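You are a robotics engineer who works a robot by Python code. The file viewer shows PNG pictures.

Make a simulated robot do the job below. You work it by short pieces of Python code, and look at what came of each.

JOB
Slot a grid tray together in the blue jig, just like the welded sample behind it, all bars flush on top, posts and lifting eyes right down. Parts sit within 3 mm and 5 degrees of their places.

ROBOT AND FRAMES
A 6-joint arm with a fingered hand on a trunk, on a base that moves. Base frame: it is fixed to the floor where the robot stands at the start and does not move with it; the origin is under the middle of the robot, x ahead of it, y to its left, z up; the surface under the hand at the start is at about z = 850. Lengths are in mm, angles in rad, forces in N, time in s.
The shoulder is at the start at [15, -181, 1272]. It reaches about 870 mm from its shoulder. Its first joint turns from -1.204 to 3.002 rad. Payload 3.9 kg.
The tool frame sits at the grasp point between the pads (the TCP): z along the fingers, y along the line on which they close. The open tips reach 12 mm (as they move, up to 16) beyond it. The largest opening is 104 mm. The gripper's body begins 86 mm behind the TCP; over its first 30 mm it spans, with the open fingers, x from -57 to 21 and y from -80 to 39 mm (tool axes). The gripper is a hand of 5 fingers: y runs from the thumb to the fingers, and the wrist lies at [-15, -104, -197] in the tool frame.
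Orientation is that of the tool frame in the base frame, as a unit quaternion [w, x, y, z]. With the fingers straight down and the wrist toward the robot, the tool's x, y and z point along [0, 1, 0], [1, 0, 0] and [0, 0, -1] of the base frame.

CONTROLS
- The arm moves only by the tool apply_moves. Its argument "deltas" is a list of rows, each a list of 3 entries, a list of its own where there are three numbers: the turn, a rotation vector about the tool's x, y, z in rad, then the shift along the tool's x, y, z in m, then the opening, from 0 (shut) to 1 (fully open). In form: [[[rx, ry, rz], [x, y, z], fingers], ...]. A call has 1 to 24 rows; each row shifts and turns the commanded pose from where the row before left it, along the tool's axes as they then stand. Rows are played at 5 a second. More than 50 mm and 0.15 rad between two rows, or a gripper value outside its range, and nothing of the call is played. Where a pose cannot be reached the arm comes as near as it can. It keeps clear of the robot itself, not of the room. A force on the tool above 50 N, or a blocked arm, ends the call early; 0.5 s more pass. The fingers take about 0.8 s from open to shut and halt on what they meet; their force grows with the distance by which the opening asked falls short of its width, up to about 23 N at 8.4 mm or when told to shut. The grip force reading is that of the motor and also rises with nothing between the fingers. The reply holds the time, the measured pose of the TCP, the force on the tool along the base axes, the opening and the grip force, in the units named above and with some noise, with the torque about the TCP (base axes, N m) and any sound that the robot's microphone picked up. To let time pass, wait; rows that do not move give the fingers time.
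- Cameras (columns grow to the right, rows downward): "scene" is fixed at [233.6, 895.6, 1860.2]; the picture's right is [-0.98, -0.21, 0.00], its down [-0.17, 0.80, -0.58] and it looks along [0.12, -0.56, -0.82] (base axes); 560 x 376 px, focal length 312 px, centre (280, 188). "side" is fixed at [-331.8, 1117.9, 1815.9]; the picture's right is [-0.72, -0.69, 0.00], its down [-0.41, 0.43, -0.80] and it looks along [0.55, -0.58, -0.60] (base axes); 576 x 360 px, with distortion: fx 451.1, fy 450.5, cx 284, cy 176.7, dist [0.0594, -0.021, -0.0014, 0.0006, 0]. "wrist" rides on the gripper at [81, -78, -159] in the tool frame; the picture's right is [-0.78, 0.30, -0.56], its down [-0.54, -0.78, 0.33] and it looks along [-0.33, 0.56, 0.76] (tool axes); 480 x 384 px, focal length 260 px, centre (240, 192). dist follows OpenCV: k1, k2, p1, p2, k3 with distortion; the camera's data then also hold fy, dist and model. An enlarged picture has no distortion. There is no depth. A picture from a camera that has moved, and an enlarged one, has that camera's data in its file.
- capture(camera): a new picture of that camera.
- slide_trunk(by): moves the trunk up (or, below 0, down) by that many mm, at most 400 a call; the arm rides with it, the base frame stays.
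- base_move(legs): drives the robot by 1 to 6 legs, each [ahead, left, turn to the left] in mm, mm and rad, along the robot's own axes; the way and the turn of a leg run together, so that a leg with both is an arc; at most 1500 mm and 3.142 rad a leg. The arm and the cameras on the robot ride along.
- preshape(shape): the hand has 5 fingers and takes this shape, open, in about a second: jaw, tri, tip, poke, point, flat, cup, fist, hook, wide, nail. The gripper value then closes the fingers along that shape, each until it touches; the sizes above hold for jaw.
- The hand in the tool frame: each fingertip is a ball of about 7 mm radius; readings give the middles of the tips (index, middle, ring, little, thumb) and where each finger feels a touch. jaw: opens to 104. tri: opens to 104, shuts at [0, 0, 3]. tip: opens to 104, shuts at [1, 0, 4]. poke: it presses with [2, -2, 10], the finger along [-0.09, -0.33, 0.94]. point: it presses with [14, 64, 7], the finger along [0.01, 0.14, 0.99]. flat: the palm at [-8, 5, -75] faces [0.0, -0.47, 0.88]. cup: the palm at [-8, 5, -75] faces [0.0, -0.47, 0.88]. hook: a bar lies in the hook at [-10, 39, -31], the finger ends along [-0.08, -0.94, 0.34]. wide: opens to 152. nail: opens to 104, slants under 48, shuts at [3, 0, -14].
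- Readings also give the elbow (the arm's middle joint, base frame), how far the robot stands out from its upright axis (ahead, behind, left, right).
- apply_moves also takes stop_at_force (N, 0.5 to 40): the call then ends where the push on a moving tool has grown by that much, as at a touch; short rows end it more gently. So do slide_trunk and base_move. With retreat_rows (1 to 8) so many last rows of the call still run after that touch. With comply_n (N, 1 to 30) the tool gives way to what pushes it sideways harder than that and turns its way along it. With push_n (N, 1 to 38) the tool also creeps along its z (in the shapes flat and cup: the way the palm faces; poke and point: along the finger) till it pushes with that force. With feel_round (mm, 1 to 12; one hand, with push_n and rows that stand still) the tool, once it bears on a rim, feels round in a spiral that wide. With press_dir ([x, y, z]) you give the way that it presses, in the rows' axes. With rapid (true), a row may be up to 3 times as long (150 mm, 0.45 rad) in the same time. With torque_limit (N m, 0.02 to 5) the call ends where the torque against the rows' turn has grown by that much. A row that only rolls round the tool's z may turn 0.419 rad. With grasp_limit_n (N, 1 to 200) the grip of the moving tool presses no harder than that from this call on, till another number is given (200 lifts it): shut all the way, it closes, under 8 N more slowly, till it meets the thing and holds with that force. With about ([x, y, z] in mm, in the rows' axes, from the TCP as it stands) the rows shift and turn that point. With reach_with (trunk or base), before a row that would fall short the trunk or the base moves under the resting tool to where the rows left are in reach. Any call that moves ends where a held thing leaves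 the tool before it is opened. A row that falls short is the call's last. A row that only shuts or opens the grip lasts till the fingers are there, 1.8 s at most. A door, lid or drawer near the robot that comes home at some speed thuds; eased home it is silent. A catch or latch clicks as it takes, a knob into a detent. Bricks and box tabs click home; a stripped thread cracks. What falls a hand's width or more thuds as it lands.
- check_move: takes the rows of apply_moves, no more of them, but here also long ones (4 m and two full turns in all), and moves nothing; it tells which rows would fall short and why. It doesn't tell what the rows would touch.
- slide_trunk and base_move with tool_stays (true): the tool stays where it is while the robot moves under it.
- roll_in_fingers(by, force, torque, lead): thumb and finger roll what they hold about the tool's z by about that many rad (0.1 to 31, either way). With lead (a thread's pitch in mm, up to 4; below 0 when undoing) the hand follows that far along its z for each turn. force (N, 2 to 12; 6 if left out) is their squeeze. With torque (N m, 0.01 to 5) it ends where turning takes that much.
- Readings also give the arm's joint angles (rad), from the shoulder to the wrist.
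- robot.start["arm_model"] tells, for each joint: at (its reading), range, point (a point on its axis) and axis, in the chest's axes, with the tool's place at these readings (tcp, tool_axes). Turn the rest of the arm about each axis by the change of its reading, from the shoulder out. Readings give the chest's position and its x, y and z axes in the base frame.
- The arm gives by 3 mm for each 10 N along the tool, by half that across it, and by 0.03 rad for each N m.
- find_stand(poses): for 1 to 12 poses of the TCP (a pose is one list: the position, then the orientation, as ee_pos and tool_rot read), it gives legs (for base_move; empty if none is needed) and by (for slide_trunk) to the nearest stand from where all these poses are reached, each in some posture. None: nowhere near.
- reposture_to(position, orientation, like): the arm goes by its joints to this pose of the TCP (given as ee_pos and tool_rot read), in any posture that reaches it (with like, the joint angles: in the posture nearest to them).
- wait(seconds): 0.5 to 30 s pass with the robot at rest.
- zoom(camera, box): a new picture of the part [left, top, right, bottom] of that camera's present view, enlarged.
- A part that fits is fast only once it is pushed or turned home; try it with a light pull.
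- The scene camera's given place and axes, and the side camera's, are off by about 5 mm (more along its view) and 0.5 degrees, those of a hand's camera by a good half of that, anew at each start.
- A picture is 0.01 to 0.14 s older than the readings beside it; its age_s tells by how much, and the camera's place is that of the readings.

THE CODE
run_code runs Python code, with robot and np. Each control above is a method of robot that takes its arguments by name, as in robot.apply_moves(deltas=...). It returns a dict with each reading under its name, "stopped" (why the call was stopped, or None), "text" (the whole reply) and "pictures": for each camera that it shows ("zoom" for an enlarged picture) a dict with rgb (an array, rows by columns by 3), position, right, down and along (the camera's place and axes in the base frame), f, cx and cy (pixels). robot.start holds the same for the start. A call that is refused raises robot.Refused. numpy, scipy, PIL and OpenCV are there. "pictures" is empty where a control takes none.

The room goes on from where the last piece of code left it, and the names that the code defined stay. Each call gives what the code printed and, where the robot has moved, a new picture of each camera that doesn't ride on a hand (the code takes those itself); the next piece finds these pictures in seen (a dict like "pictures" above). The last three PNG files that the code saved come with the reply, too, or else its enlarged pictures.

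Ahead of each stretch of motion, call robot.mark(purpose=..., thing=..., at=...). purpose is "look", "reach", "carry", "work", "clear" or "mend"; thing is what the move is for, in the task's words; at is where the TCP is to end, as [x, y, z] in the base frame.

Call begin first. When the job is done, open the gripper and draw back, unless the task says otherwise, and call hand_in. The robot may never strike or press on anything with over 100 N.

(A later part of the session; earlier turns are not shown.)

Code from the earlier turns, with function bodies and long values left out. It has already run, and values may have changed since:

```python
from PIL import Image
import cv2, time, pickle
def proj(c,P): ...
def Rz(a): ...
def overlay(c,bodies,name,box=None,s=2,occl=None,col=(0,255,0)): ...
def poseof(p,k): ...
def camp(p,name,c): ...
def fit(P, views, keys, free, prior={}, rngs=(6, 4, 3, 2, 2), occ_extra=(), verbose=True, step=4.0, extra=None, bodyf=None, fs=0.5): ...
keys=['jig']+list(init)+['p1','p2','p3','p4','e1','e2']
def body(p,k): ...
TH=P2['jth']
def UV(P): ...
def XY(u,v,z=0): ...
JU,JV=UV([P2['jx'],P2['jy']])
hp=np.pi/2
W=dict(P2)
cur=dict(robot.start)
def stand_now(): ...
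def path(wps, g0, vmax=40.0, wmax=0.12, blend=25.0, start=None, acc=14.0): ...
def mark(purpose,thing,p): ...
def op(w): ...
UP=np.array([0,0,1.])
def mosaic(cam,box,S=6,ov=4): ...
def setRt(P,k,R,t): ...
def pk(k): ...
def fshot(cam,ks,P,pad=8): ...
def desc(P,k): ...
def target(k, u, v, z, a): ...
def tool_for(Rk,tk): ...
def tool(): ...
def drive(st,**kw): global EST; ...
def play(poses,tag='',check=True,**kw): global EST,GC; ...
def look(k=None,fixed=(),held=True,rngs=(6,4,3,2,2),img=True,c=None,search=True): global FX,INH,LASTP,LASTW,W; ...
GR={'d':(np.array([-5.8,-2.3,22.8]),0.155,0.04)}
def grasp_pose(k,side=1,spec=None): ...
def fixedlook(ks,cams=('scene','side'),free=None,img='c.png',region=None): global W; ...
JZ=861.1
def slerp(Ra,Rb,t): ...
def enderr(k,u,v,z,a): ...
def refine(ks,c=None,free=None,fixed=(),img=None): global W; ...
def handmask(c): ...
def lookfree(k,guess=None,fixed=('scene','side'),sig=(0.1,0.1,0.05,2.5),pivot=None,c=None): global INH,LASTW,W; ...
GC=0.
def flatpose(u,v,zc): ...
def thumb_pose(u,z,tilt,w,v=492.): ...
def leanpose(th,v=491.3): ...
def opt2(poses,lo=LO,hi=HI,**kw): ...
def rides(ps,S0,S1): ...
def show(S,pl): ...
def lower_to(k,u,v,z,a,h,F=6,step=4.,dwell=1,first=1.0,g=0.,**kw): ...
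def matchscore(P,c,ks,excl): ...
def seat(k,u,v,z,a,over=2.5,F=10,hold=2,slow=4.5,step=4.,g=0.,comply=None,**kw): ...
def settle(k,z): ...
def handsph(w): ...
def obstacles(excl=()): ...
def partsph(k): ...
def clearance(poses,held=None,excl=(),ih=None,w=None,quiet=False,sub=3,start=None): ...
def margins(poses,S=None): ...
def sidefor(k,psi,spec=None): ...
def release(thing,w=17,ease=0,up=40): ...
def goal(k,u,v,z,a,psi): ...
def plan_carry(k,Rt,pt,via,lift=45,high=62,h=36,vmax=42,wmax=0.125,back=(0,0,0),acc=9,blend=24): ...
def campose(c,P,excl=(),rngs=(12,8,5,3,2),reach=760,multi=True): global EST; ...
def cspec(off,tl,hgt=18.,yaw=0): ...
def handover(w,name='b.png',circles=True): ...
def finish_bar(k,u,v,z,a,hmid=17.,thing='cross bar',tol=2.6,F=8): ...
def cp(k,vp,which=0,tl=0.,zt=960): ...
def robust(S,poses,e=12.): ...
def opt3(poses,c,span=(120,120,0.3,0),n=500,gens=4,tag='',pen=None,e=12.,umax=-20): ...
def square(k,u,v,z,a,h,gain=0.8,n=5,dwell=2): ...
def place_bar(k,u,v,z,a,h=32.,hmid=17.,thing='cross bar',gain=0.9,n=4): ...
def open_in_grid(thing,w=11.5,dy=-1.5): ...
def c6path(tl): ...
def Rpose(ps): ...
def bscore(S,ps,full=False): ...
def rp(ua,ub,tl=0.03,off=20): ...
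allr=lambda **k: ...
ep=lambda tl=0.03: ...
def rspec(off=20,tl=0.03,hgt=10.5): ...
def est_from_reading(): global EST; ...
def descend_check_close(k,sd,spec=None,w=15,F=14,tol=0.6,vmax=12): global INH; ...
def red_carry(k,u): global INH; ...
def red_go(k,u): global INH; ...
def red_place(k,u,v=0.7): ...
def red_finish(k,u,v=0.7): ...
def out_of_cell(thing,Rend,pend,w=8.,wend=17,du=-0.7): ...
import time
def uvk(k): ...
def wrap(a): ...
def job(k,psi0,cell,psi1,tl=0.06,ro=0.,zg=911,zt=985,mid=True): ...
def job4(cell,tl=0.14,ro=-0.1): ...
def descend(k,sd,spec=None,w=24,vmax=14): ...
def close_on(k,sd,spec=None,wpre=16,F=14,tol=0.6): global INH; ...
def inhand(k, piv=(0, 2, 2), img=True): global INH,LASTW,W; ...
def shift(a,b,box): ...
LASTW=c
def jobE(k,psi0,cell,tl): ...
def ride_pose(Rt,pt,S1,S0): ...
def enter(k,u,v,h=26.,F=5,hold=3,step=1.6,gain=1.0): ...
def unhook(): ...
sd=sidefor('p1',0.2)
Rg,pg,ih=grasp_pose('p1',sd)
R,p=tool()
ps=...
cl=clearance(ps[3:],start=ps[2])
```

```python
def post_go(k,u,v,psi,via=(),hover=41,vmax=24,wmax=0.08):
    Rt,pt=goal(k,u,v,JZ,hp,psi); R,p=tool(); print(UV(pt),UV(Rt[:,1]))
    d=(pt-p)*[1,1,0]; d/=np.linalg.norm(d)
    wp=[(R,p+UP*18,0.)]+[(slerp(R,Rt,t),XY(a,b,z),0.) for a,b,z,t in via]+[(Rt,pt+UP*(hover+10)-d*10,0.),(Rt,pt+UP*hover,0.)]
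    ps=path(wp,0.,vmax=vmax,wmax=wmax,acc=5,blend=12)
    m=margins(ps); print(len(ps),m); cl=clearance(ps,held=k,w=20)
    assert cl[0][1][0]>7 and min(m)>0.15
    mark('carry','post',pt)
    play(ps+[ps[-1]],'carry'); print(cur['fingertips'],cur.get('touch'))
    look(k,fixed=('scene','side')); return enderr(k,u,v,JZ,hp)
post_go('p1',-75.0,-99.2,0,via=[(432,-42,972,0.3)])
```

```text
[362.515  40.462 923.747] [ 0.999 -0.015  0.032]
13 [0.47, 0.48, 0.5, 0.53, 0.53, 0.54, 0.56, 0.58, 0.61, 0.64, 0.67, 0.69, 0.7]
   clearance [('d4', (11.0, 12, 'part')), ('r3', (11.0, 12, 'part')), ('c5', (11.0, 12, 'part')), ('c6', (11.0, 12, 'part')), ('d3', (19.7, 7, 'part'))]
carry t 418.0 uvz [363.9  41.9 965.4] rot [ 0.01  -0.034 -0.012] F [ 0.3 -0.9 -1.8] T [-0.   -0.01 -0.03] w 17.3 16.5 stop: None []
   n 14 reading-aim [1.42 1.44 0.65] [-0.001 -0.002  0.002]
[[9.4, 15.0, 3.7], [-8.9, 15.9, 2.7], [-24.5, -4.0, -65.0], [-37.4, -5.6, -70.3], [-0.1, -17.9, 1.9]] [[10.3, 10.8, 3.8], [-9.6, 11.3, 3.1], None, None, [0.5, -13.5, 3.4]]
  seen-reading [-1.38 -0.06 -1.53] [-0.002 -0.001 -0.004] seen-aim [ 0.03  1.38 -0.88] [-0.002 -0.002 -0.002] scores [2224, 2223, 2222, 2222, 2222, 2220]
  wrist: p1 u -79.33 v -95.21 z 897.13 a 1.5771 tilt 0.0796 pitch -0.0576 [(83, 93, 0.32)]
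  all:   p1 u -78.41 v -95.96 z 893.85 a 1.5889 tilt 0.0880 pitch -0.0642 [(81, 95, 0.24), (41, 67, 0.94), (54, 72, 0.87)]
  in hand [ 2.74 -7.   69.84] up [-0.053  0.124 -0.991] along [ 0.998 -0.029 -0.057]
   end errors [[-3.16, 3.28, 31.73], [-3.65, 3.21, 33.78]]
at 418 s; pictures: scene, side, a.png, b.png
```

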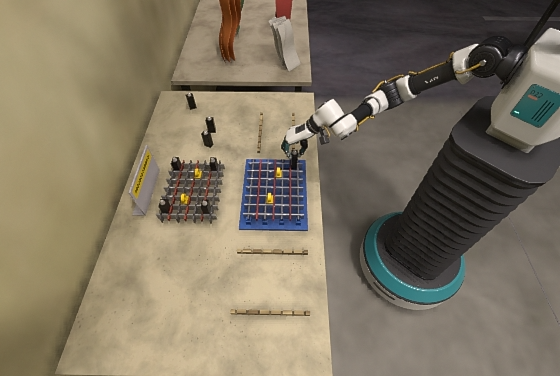

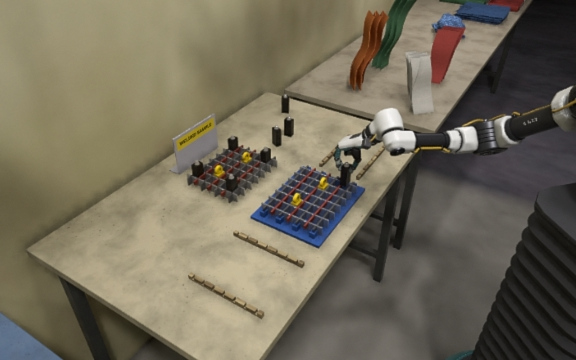

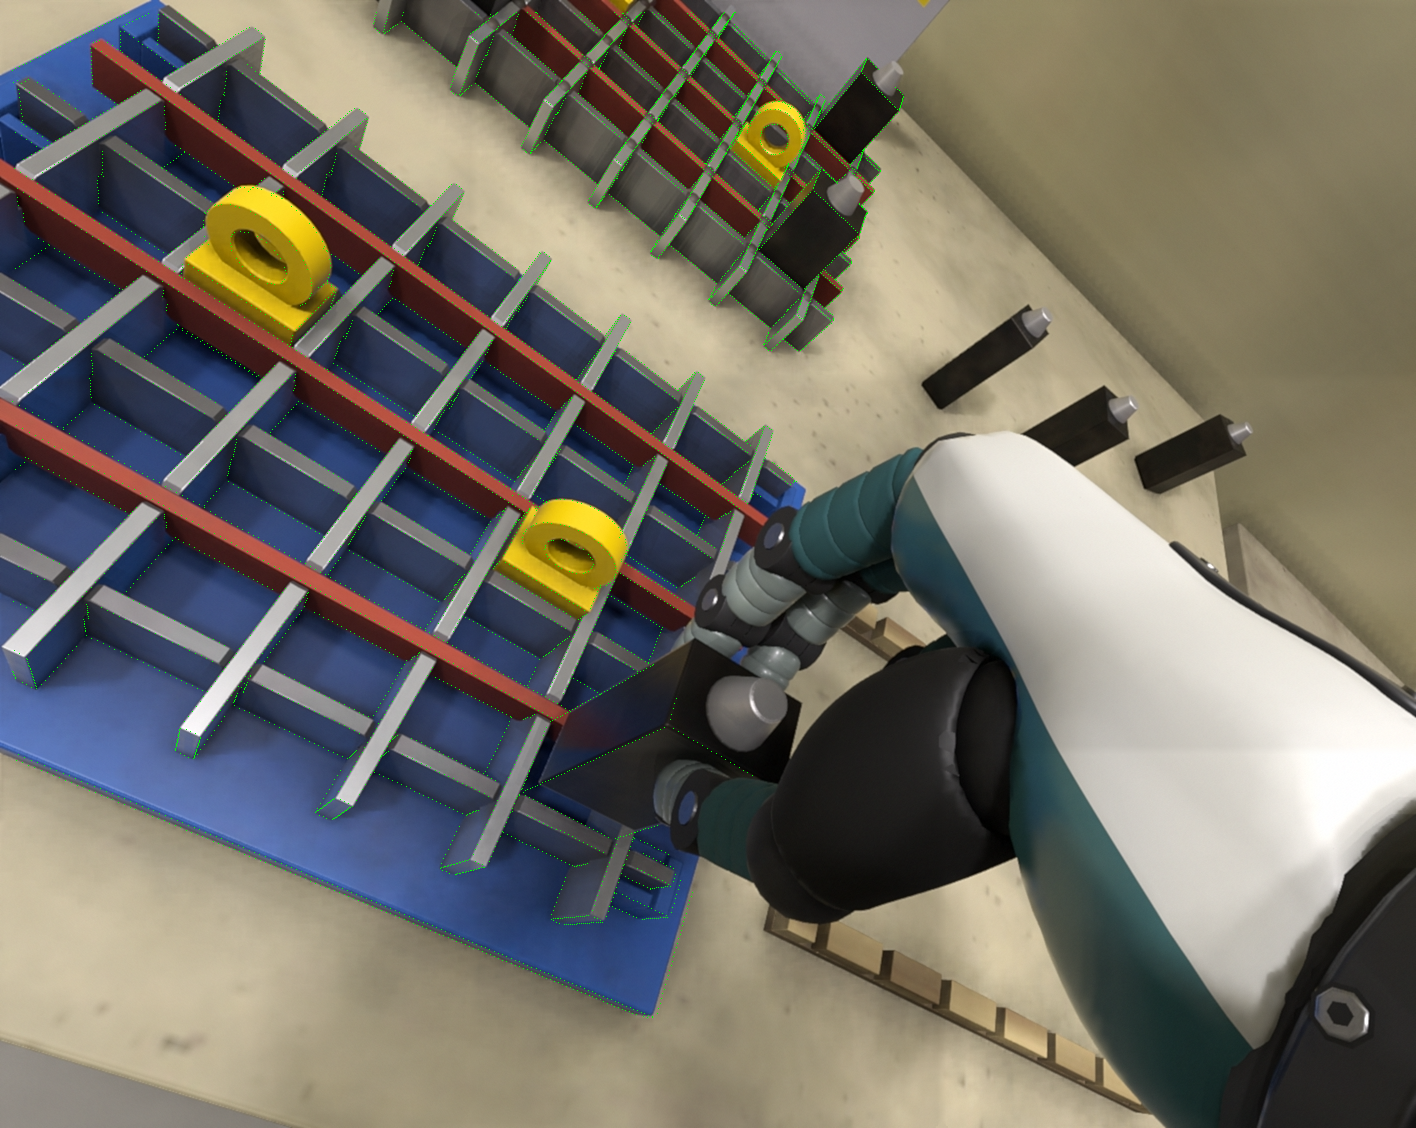

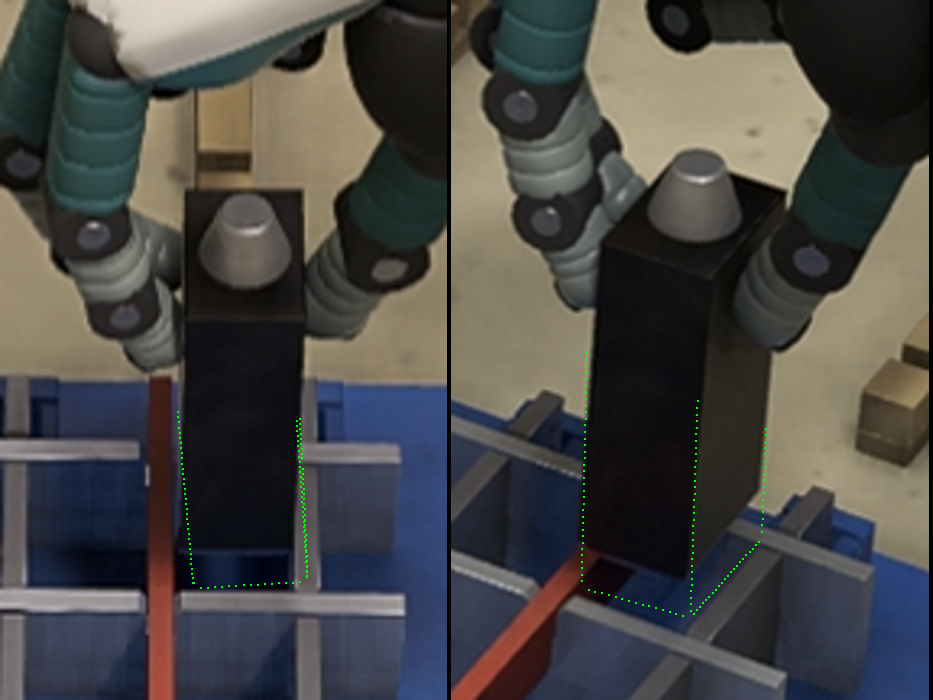

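```python
def ihfrom(pos,up,al):
    up=np.array(up,float); up/=np.linalg.norm(up); al=np.array(al,float); al-=up*(al@up); al/=np.linalg.norm(al)
    return (np.stack([al,np.cross(up,al),up],1),np.array(pos,float))
INH=ihfrom([0.85,-3.13,62.59],[0.011,0.032,-0.999],[1,-0.015,0.01])
look('p1',fixed=('scene','side'),search=False,rngs=(5,4,3,2,2)); enderr('p1',-75.0,-99.2,JZ,hp)
overlay(camp(LASTP,'w',LASTW),[body(W,'p1')],'a.png',(500,600,850,880),3.5);
```

```text
  seen-reading [-1.38 -0.06 -1.52] [-0.002 -0.001 -0.004] seen-aim [-0.    0.    0.01] [-0. -0.  0.] scores [2220, 2219, 2218, 2218, 2216, 2215]
  wrist: p1 u -74.97 v -98.16 z 901.55 a 1.5722 tilt -0.0034 pitch 0.0018 [(87, 88, 0.32)]
  all:   p1 u -75.50 v -97.78 z 903.11 a 1.5692 tilt -0.0051 pitch 0.0032 [(87, 88, 0.38), (58, 58, 0.61), (64, 64, 0.31)]
  in hand [ 1.04 -3.75 60.69] up [ 0.011  0.029 -1.   ] along [ 1.    -0.015  0.011]
   end errors [[-0.53, 1.42, 42.06], [-0.48, 1.42, 41.96]]
at 418 s; pictures: b.png, a.png
```

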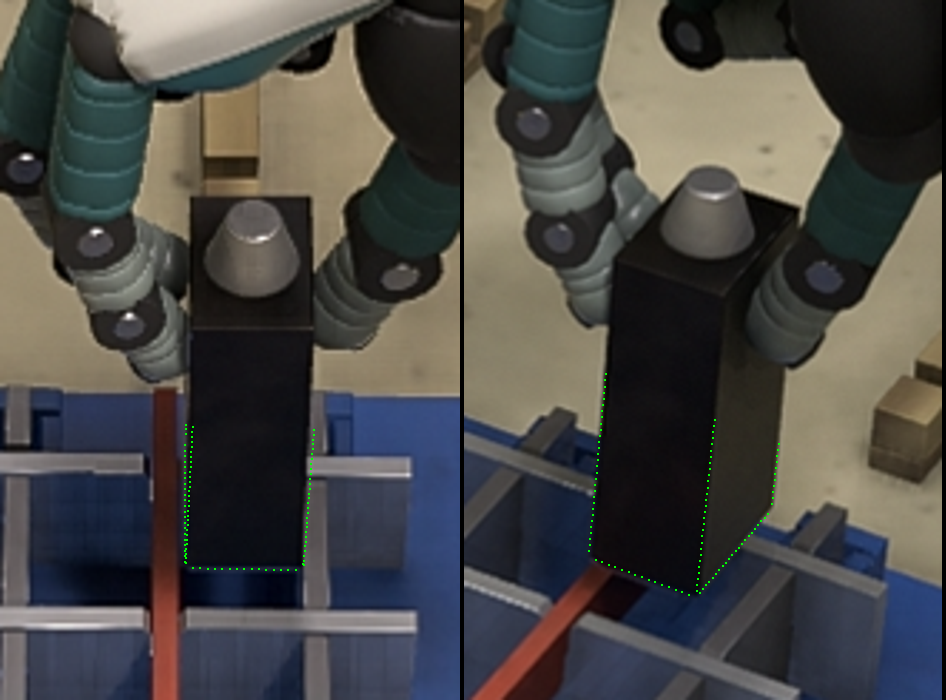

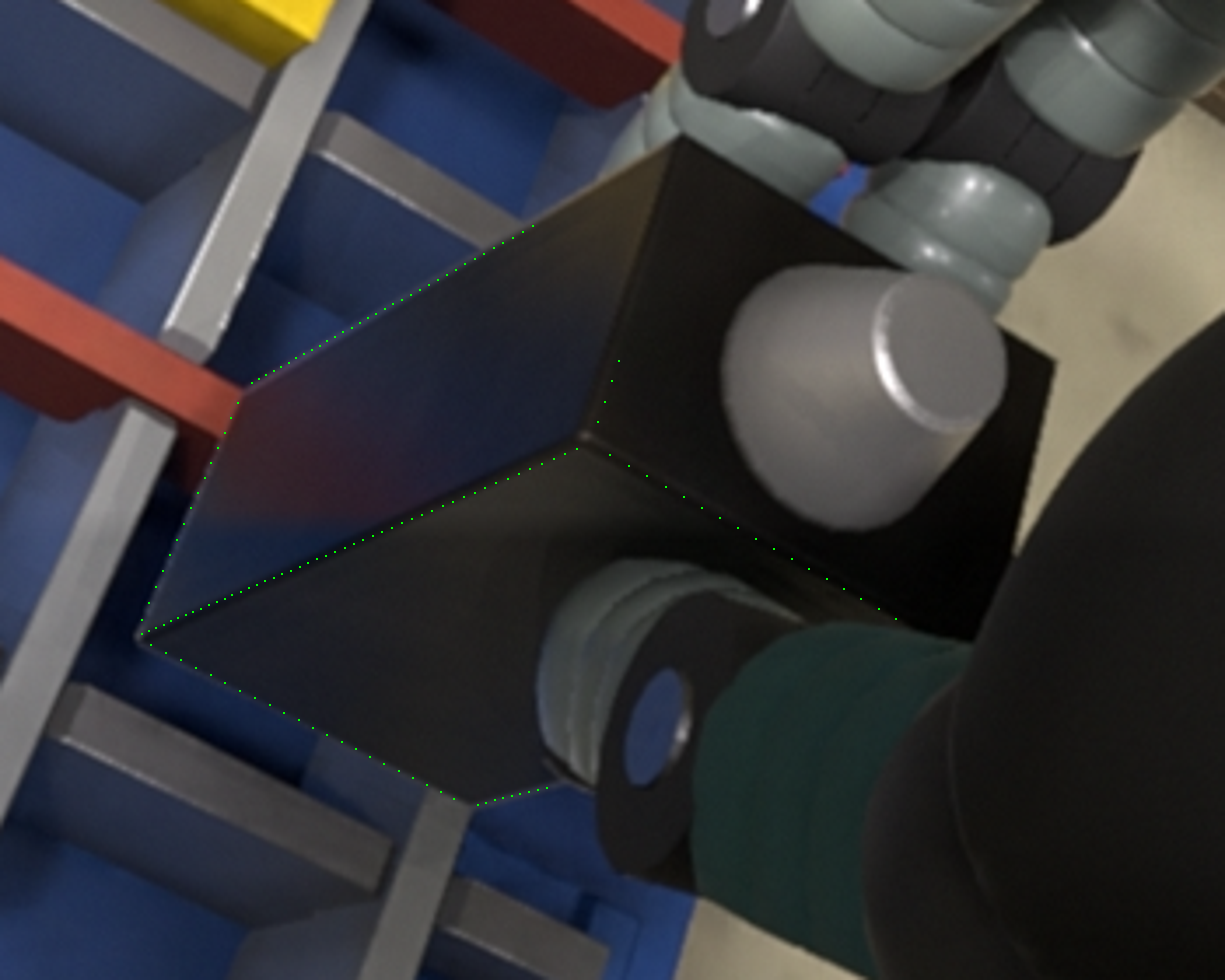

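```python
def sink(k,u,v,over=3.,F=7):
    Rt,pt=tool_for(*target(k,u,v,JZ,hp)); R,p=tool(); h0=p[2]-pt[2]
    n=max(1,int(np.ceil((h0-1.5-33)/3.2))); hs=[h0-1.5]+list(np.linspace(h0-1.5,33,n+1)[1:])+[31.3,29.7,28,26.3,24]
    m=int(np.ceil((24+over)/4.2)); hs+=list(np.linspace(24,-over,m+1)[1:])
    mark('work','post',pt)
    play([(Rt,pt+UP*x,0.) for x in hs],'sink',stop_at_force=F); print('   tips',cur['fingertips'],cur.get('touch'))
    look(k,fixed=('scene','side'),search=False,rngs=(5,4,3,2,2)); return enderr(k,u,v,JZ,hp)
INH=ihfrom([0.95,-3.45,61.6],[0.011,0.030,-0.999],[1,-0.015,0.011])
sink('p1',-75.0,-99.2)
```

```text
sink t 422.1 uvz [362.5  42.6 926.1] rot [ 0.011 -0.03  -0.012] F [ 0.3 -0.6 -0.5] T [-0.02 -0.02 -0.04] w 16.0 15.5 stop: stopped in row 16: the force on the tool changed by as much as was asked; the commanded pose now lies on the row's line, as far along as the tool got []
   n 16 reading-aim [-0.45  2.24  6.34] [0.001 0.001 0.003]
   tips [[9.2, 14.5, 3.6], [-7.8, 15.2, 3.6], [-24.5, -4.0, -65.0], [-37.4, -5.6, -70.3], [-0.1, -17.9, 1.9]] [[9.1, 10.2, 4.1], [-8.4, 10.0, 3.1], None, None, [1.0, -12.3, 3.1]]
  seen-reading [-0.05 -1.68 -2.  ] [-0.002  0.    -0.003] seen-aim [-0.05 -1.68 -2.  ] [-0.002  0.    -0.003] scores [1751, 1750, 1749, 1746, 1745, 1716]
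  wrist: p1 u -74.48 v -98.79 z 862.53 a 1.5505 tilt -0.0225 pitch -0.0084 [(42, 42, 0.32)]
  all:   p1 u -75.06 v -98.54 z 863.86 a 1.5519 tilt -0.0242 pitch -0.0028 [(42, 42, 0.35), (23, 23, 0.27), (14, 15, 0.91)]
  in hand [ 1.15 -2.93 60.2 ] up [ 0.007  0.005 -1.   ] along [1.    0.003 0.007]
   end errors [[-0.37, 0.66, 2.71], [0.24, 0.65, 2.8]]
at 422 s; pictures: scene, side, a.png, b.png
```

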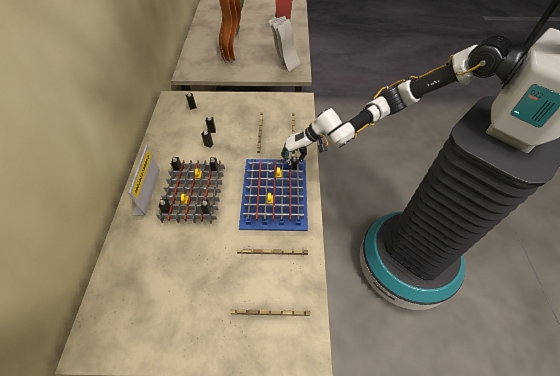

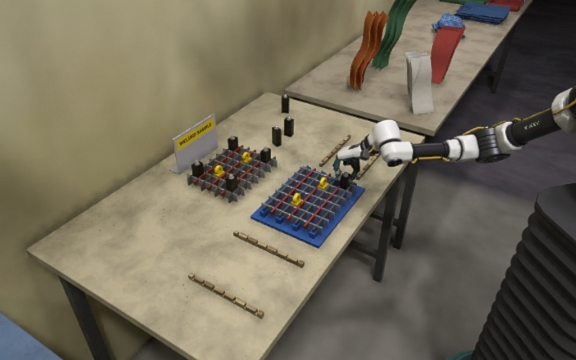

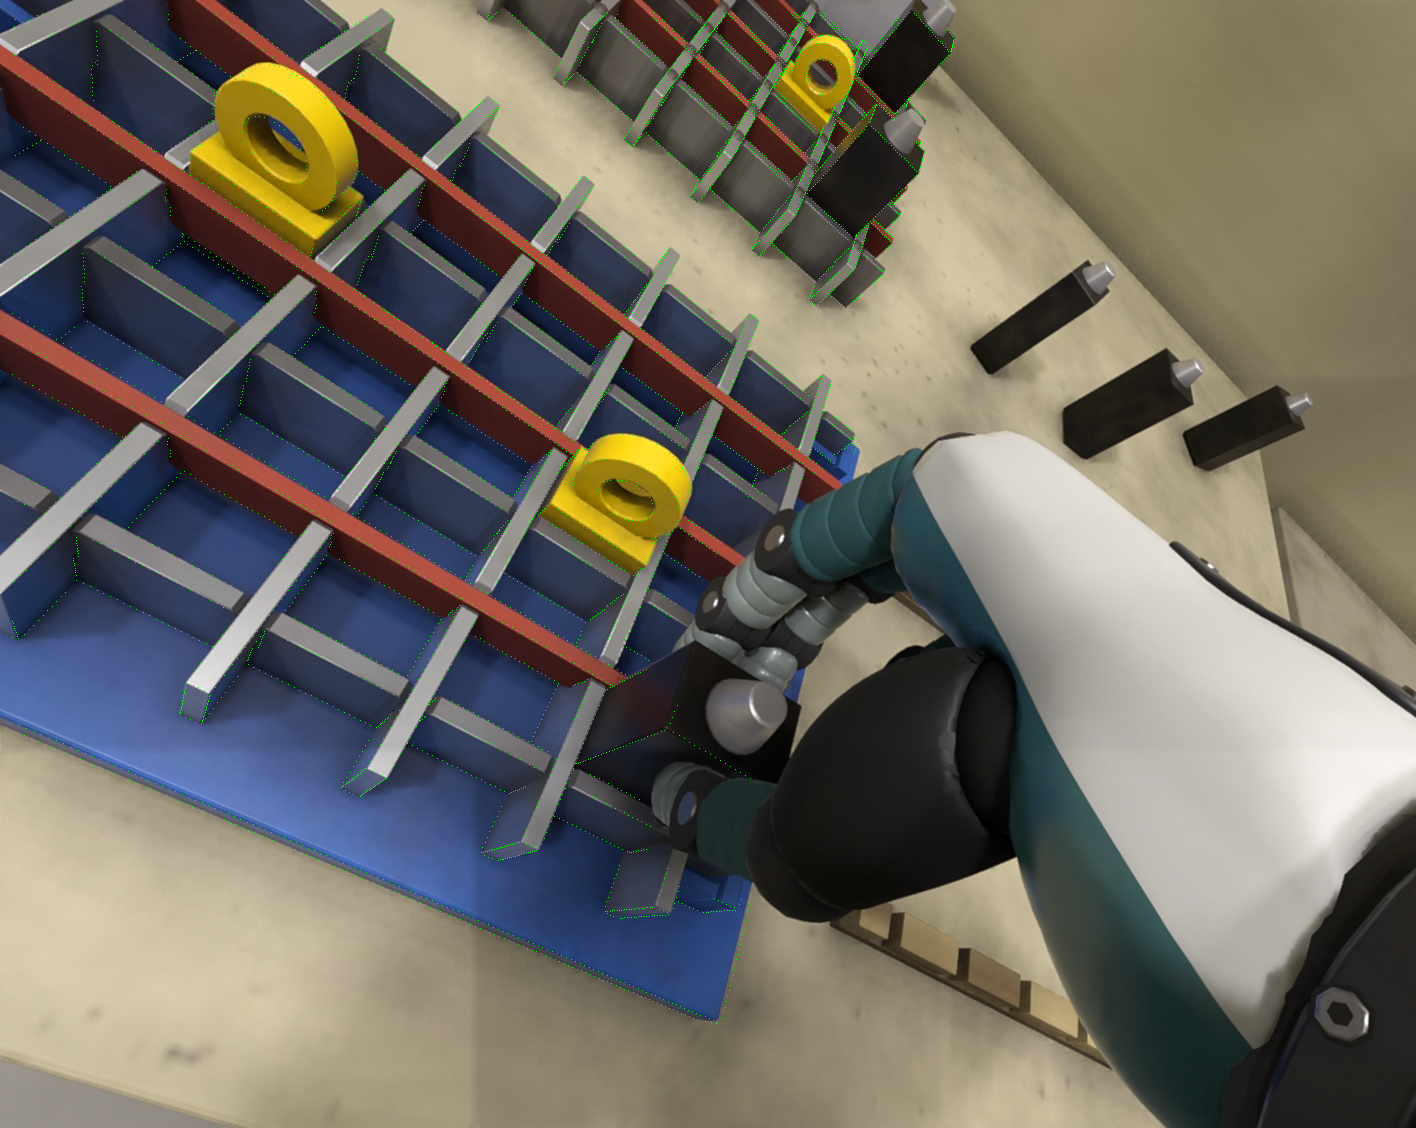

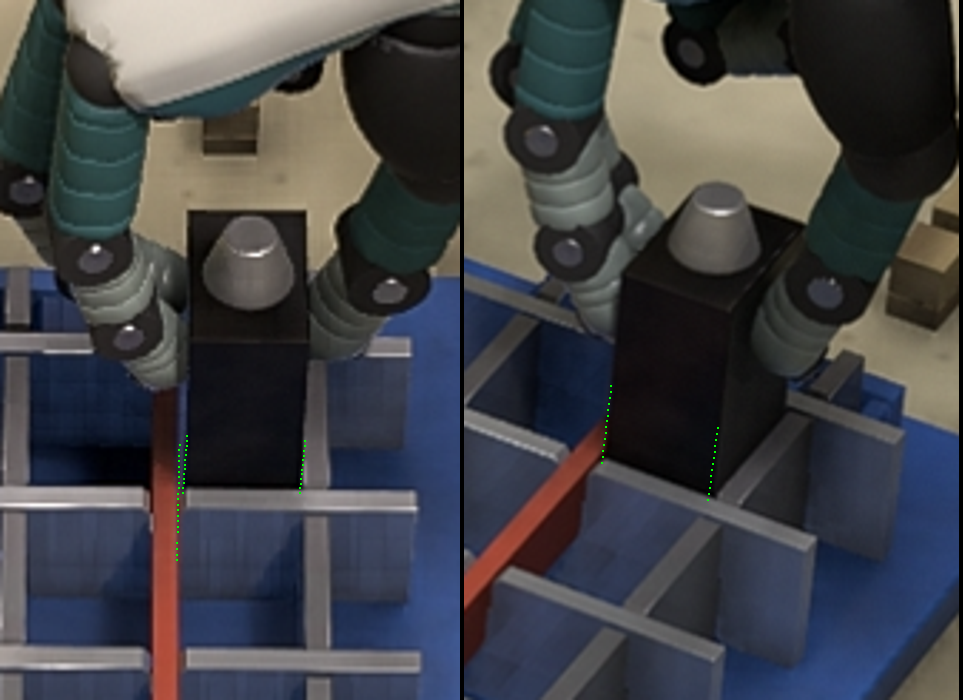

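```python
def topfit(k,free=None,img='b.png'):
    P=dict(W); vs=[]; fx={}
    for cam in('scene','side'):
        f=fshot(cam,[k],P); f.pop('occ',None); fx[cam]=f; vs.append((lambda p,cam=cam:camp(p,cam,fx[cam]),[k],[q for q in keys if q!=k]))
    fr=free or pk(k); P,sd_,st=fit(P,vs,[k],fr,{q:(P[q],3. if q[-2:] in('.x','.y','.z') else 0.05) for q in fr},rngs=(8,6,4,3,2),step=2.)
    print('  fixed:',desc(P,k),list(st.values()))
    ims=[overlay(camp(P,cam,fx[cam]),[body(P,k)],None,(0,0)+fx[cam]['rgb'].shape[1::-1],700/fx[cam]['rgb'].shape[0],occl=[body(P,q) for q in keys]) for cam in fx]
    if img: Image.fromarray(np.concatenate([i[:699] for i in ims],1)).save(img)
    return P
topfit('p1');
t0=time.time()
def job4(cell,tl=0.14,ro=-0.1):
    L=job('p4',0.43,cell,hp,tl,ro); L[1]=(815,-340,965,0.55,tl,ro); return L
opt3(job('p3',0.06,(-75,100),hp)+job4((75,-100)),(-30,-420,1.25,1290),span=(15,110,0.2,45),tag='p3(-75,100)+p4(75,-100)',n=500,gens=4)
opt3(job('p3',0.06,(75,100),hp)+job4((75,-100)),(-30,-380,1.2,1290),span=(15,150,0.25,45),tag='p3(75,100)+p4(75,-100)',n=500,gens=4)
opt3(job('p2',-0.438,(75,100),hp)+job('p3',0.06,(-75,100),hp),(-70,-290,1.33,1320),span=(40,90,0.15,15),tag='p2(75,100)+p3(-75,100)',n=400,gens=4)
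opt3(job('p2',-0.438,(-75,100),hp)+job('p3',0.06,(75,100),hp),(-70,-290,1.33,1320),span=(40,90,0.15,15),tag='p2(-75,100)+p3(75,100)',n=400,gens=4)
print(time.time()-t0)
```

```text
fixed: p1 u -75.33 v -100.76 z 861.52 a 1.5849 tilt -0.0014 pitch 0.0195 [(143, 143, 0.28), (100, 114, 0.17)]
   p3(-75,100)+p4(75,-100) [ -21.96 -349.61    1.13 1335.  ] 0.121 [ 848.22 -354.92  911.      0.43    0.14   -0.1 ]
   p3(75,100)+p4(75,-100) [ -26.57 -255.85    0.95 1278.08] -0.073 [511.41  41.19 922.     1.57   0.14  -0.1 ]
   p2(75,100)+p3(-75,100) [-110.   -234.04    1.48 1329.39] -0.4 [ 732.92 -107.88  911.     -0.44    0.06    0.  ]
   p2(-75,100)+p3(75,100) [ -33.77 -282.18    1.18 1330.35] -0.008 [511.41 241.19 922.     1.57   0.06   0.  ]
19.719154834747314
at 422 s; pictures: b.png
```

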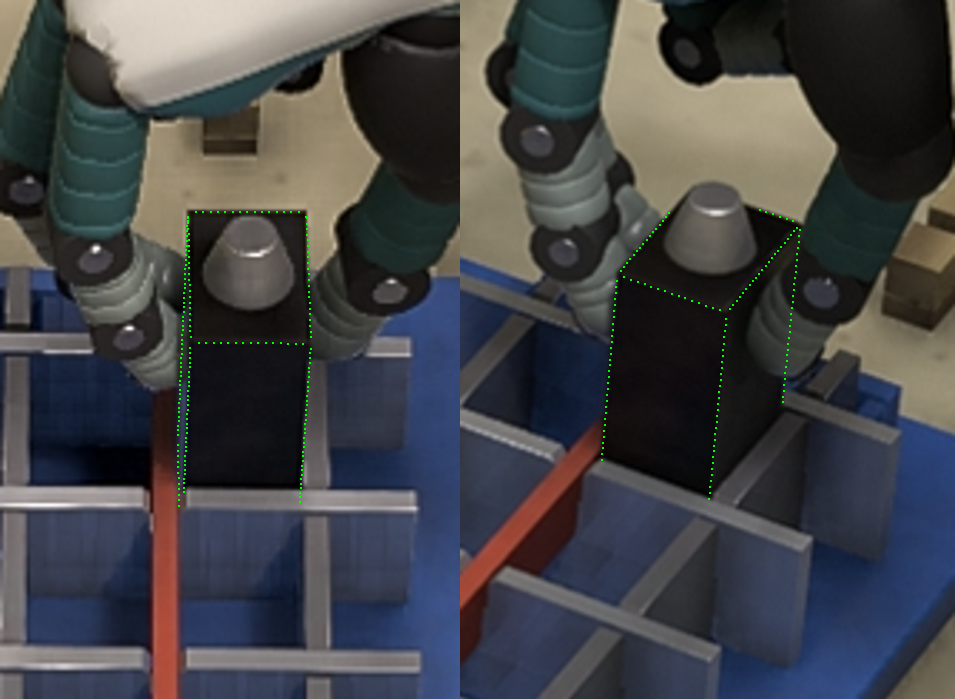

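```python
c=mosaic('side',[300,110,470,330],5)
im=np.ascontiguousarray(c['rgb']).copy()
def draw(im,c,pts,col):
    uv=proj(c,np.array(pts)); 
    for a,b in zip(uv[:-1],uv[1:]): cv2.line(im,tuple(int(x) for x in a),tuple(int(x) for x in b),col,1)
for u in(200,250,300,350,400): draw(im,c,[XY(u,v,0) for v in(-900,0)],(0,255,0) if u==300 else (255,255,0))
for v in range(-900,1,100): draw(im,c,[XY(u,v,0) for u in(200,400)],(255,0,0) if v==-500 else (0,255,255))
im=np.clip(im.astype(float)*1.6,0,255).astype(np.uint8)
Image.fromarray(im).save('a.png'); print(im.shape)
```

```text
(1100, 850, 3)
at 422 s; pictures: a.png
```

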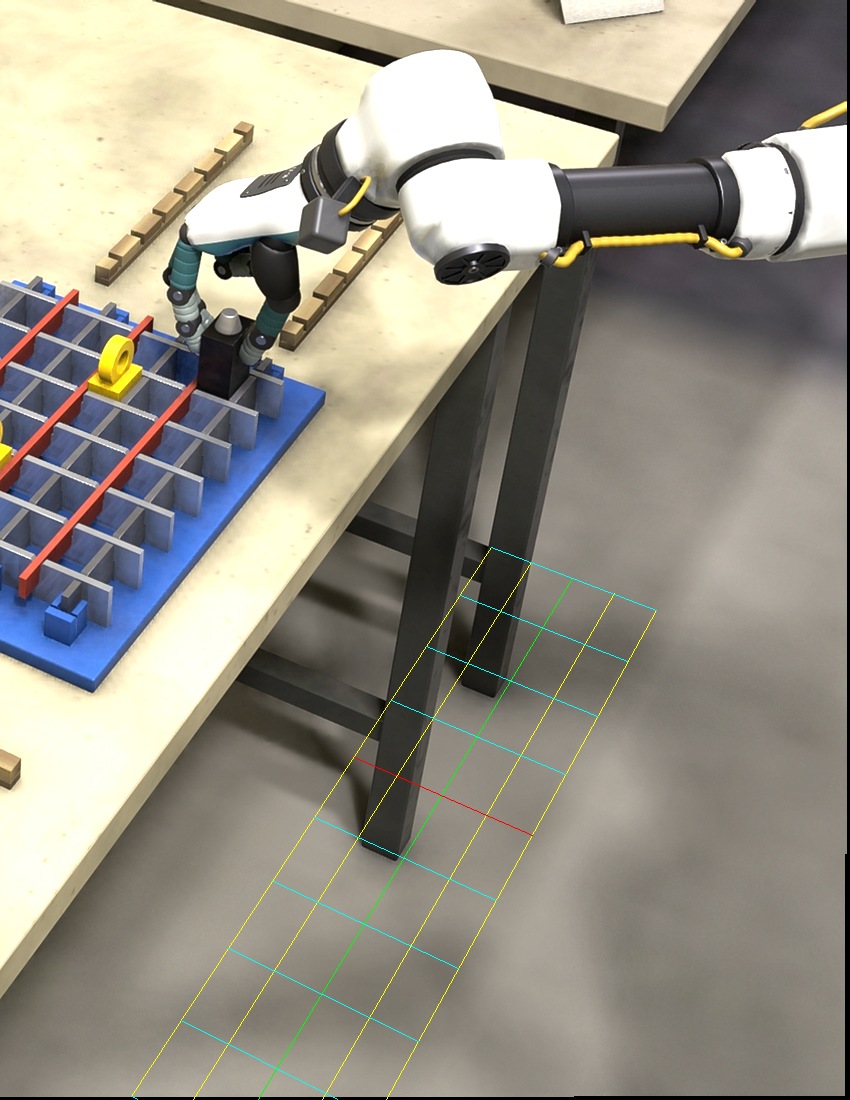

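```python
t0=time.time()
SC=opt3(job('p2',-0.438,(75,100),hp,tl=0.04),(-75,-170,1.15,1329),span=(50,90,0.2,0),tag='C',n=300,gens=4)
SD=opt3(job('p3',0.06,(-75,100),hp,tl=0.04),(-95,-320,1.25,1329),span=(50,90,0.2,0),tag='D',n=300,gens=4)
SE=opt3(job4((75,-100)),(-25,-490,1.22,1295),span=(8,70,0.15,40),tag='E',n=400,gens=4)
print(time.time()-t0)
S0=stand_now()
for k,S in(('p2',SC),):
    rp0=rides(uvk(k)+(972,-0.438,0.04),S,S0); print(np.round(rp0,2)); show(S0,[rp0])
```

```text
C [ -76.69 -183.48    1.2  1329.  ] 0.443 [ 732.92 -107.88  911.     -0.44    0.04    0.  ]
   D [-103.43 -319.89    1.24 1329.  ] 0.347 [487.08  92.74 985.     1.06   0.04   0.  ]
   E [ -20.   -479.85    1.23 1293.54] 0.265 [ 848.22 -354.92  911.      0.43    0.14   -0.1 ]
24.481701374053955
[ 426.54 -149.33  972.     -0.83    0.04]
[ 426.54 -149.33  972.     -0.83    0.04] [0.49] [ 0.29  0.94  1.13  0.22 -1.39  1.35] [155.] [0.2]
at 422 s; pictures: none, as the robot has not moved
```

```python
_gp0=grasp_pose
def lspec(tl=0.04,ro=0.,hgt=59.,cx=0.2,cy=-0.5):
    Rin=Rpose((0,0,0,0,tl,ro)).T@Rz(TH); return (Rin,np.array([cx,cy,3.3])-Rin[:,2]*hgt)
def grasp_pose(k,side=1,spec=None):
    if spec is None or len(spec)==3: return _gp0(k,side,spec)
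    Rin,pos=spec; Rk=Rz(W[k+'.a']+(0 if side==1 else np.pi)); Rk0,tk=poseof(W,k)
    R=Rk@Rin.T; return R,tk-R@pos,(R.T@Rk0,pos)
SPL=lspec()
setRt(W,'p1',Rz(TH+hp),XY(JU-75.1,JV-99.6,JZ))
sd=sidefor('p2',-0.4,SPL); Rg,pg,ih=grasp_pose('p2',sd,SPL); print(UV(pg),UV(Rg[:,1]))
Rr,pr=ride_pose(Rg,pg+UP*52,SC,stand_now())
release('post',w=37); INH=None
R,p=tool()
ps=path([(R,p+UP*26,op(39)),(slerp(R,Rr,0.12),p+UP*48+XY(6,-22,0),op(42)),(Rr,pr,op(47))],GC,vmax=36,wmax=0.12,acc=7,blend=12)
m=margins(ps); print(len(ps),m); cl=clearance(ps); assert cl[0][1][0]>4 and min(m)>0.15
mark('reach','post',pg)
play(ps,'reach')
drive(SC)
look(None); refine(['p2'],fixed=('scene','side')); R,p=tool(); print(UV(p-pg)); topfit('p1');
```

```text
[ 733.167 -108.219  912.315] [ 0.905 -0.424  0.04 ]
open t 423.4 uvz [362.4  42.6 924.6] rot [ 0.011 -0.03  -0.012] F [0.2 0.5 0.5] T [0.   0.01 0.  ] w 37.0 0.1 stop: None []
   n 1 reading-aim [-0.05  1.7   0.5 ] [ 0.002 -0.     0.003]
   tips [[9.3, 25.7, 4.3], [-9.0, 25.7, 4.2], [-25.0, -6.9, -57.2], [-36.7, -7.8, -64.4], [-0.4, -26.7, 2.6]] touch None
13 [0.64, 0.66, 0.69, 0.64, 0.61, 0.59, 0.57, 0.55, 0.54, 0.53, 0.51, 0.5, 0.5]
   clearance [('p1', (5.7, 0, (0, -26, 3))), ('d4', (22.1, 0, (0, -27, 6))), ('e2', (22.1, 0, (9, 30, -8))), ('c6', (23.2, 0, (-9, 27, 6))), ('c5', (24.2, 0, (9, 27, 6)))]
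reach t 426.4 uvz [ 429.3 -149.9  963.8] rot [-0.013 -0.032 -0.819] F [ 1.  -0.4 -0.6] T [ 0.    0.01 -0.03] w 45.7 0.1 stop: None []
   n 13 reading-aim [ 2.64 -0.12 -0.52] [0.005 0.004 0.007]
base t 430.2 uvz [ 738.6 -107.7  965.6] rot [-0.006 -0.037 -0.423] F [-0.2  0.4  0.2] T [0.01 0.01 0.  ] w 45.7 0.0 stop: None []
  stand [ -69.942 -187.749    1.206 1329.5  ]
  seen-reading [-0.51 -0.57 -1.34] [ 0.001  0.002 -0.002] seen-aim [-0.51 -0.57 -1.34] [ 0.001  0.002 -0.002] scores [332, 331, 331, 331, 329, 328]
   p2 u 296.46 v -249.30 z 850.00 a -0.4591 tilt 0.0000 pitch 0.0000 [(111, 112, 0.31), (105, 105, 0.19), (116, 117, 0.21)]
[ 4.876 -0.046 51.958]
  fixed: p1 u -76.27 v -99.56 z 861.09 a 1.5781 tilt 0.0111 pitch 0.0017 [(143, 143, 0.28), (112, 113, 0.37)]
at 430 s; pictures: scene, side, a.png, b.png
```

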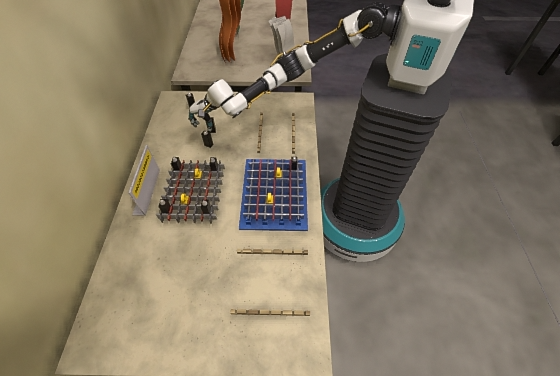

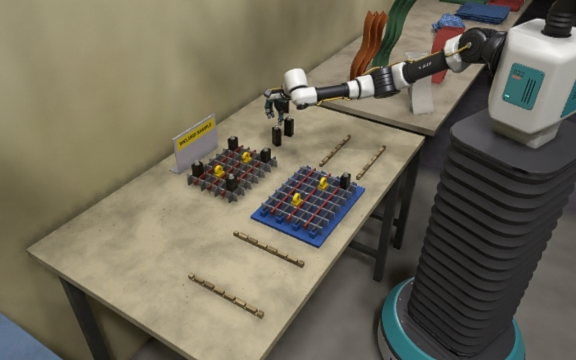

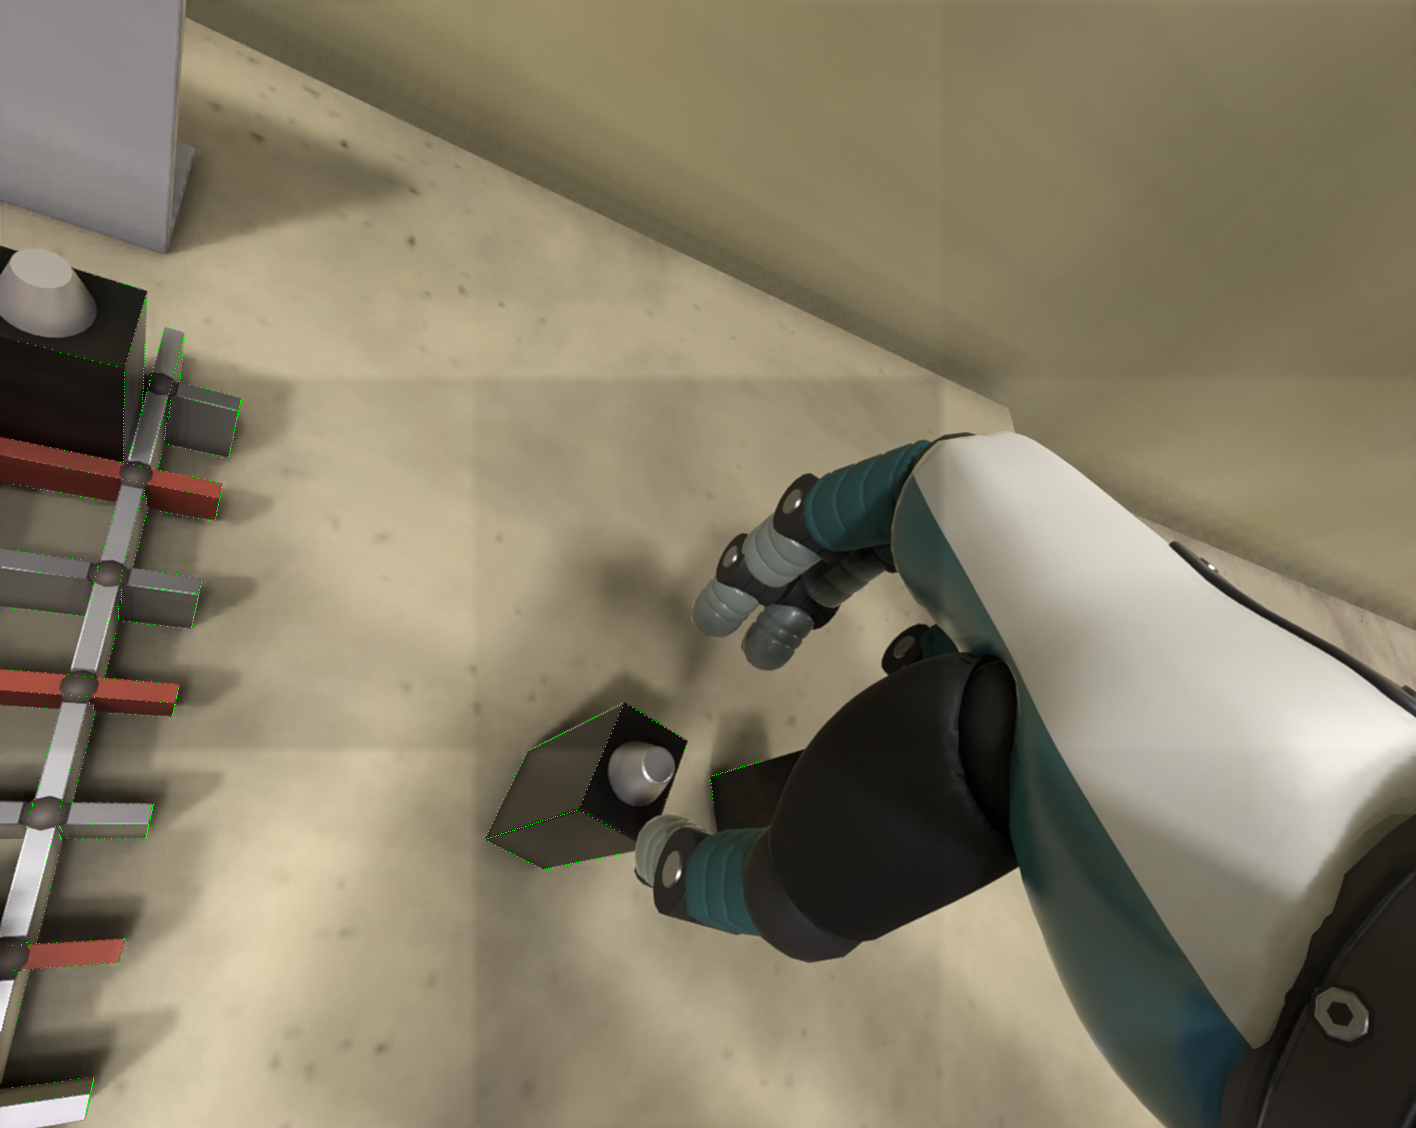

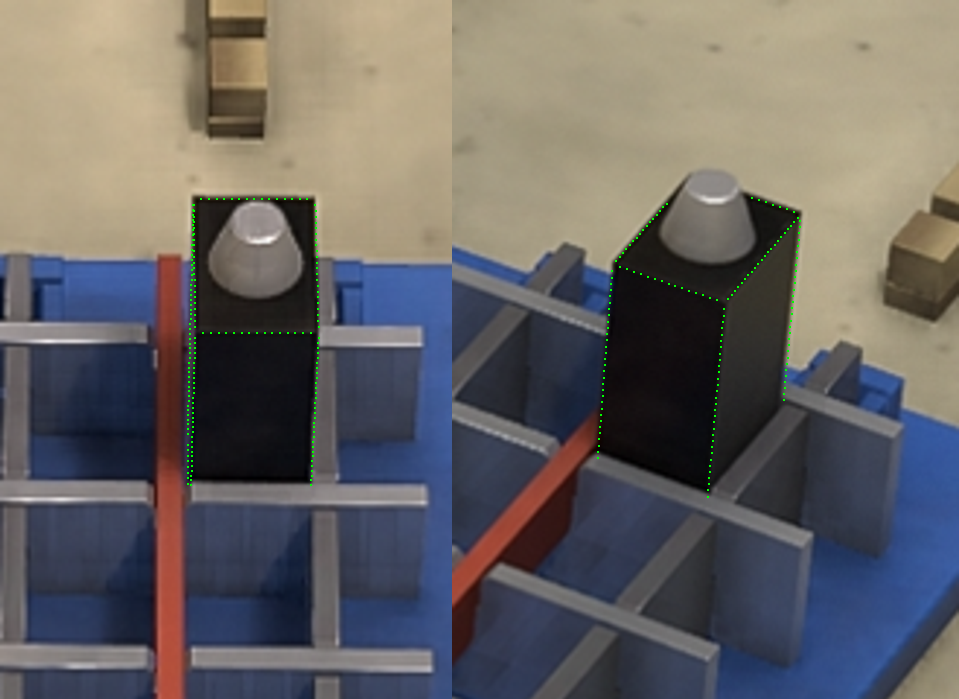

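```python
Rg,pg,ih=grasp_pose('p2',sd,SPL); print(margins([(Rg,pg,0)])); clearance([(Rg,pg,op(46))],start=(Rg,pg+UP*30,op(46)),sub=6)
descend('p2',sd,SPL,w=46,vmax=16)
```

```text
[0.52]
   clearance [('p2', (6.0, 0, (0, -30, 3))), ('p3', (34.2, 0, (-45, 24, -56))), ('Sr3', (92.7, 0, (0, -31, 6))), ('Sd3', (94.2, 0, (0, -31, 6))), ('Sd4', (98.9, 0, (0, -31, 6)))]
descend t 431.7 uvz [ 734.7 -108.   913.1] rot [-0.007 -0.032 -0.456] F [-0.5 -0.7  0.1] T [-0.04 -0.03  0.01] w 45.7 0.0 stop: None []
   n 7 reading-aim [1.54 0.49 0.78] [0.003 0.006 0.003]
  seen-reading [-0.9  -1.57 -1.34] [-0.002  0.001 -0.002] seen-aim [ 0.64 -1.08 -0.55] [0.002 0.007 0.001] scores [286, 285, 285, 284, 257, 167]
   error [ 0.64 -1.08 -0.55] [[9.3, 30.5, 4.0], [-9.2, 29.9, 3.5], [-24.3, -7.1, -56.0], [-36.6, -8.1, -60.8], [0.5, -31.8, 3.1]]
at 432 s; pictures: scene, side, a.png
```

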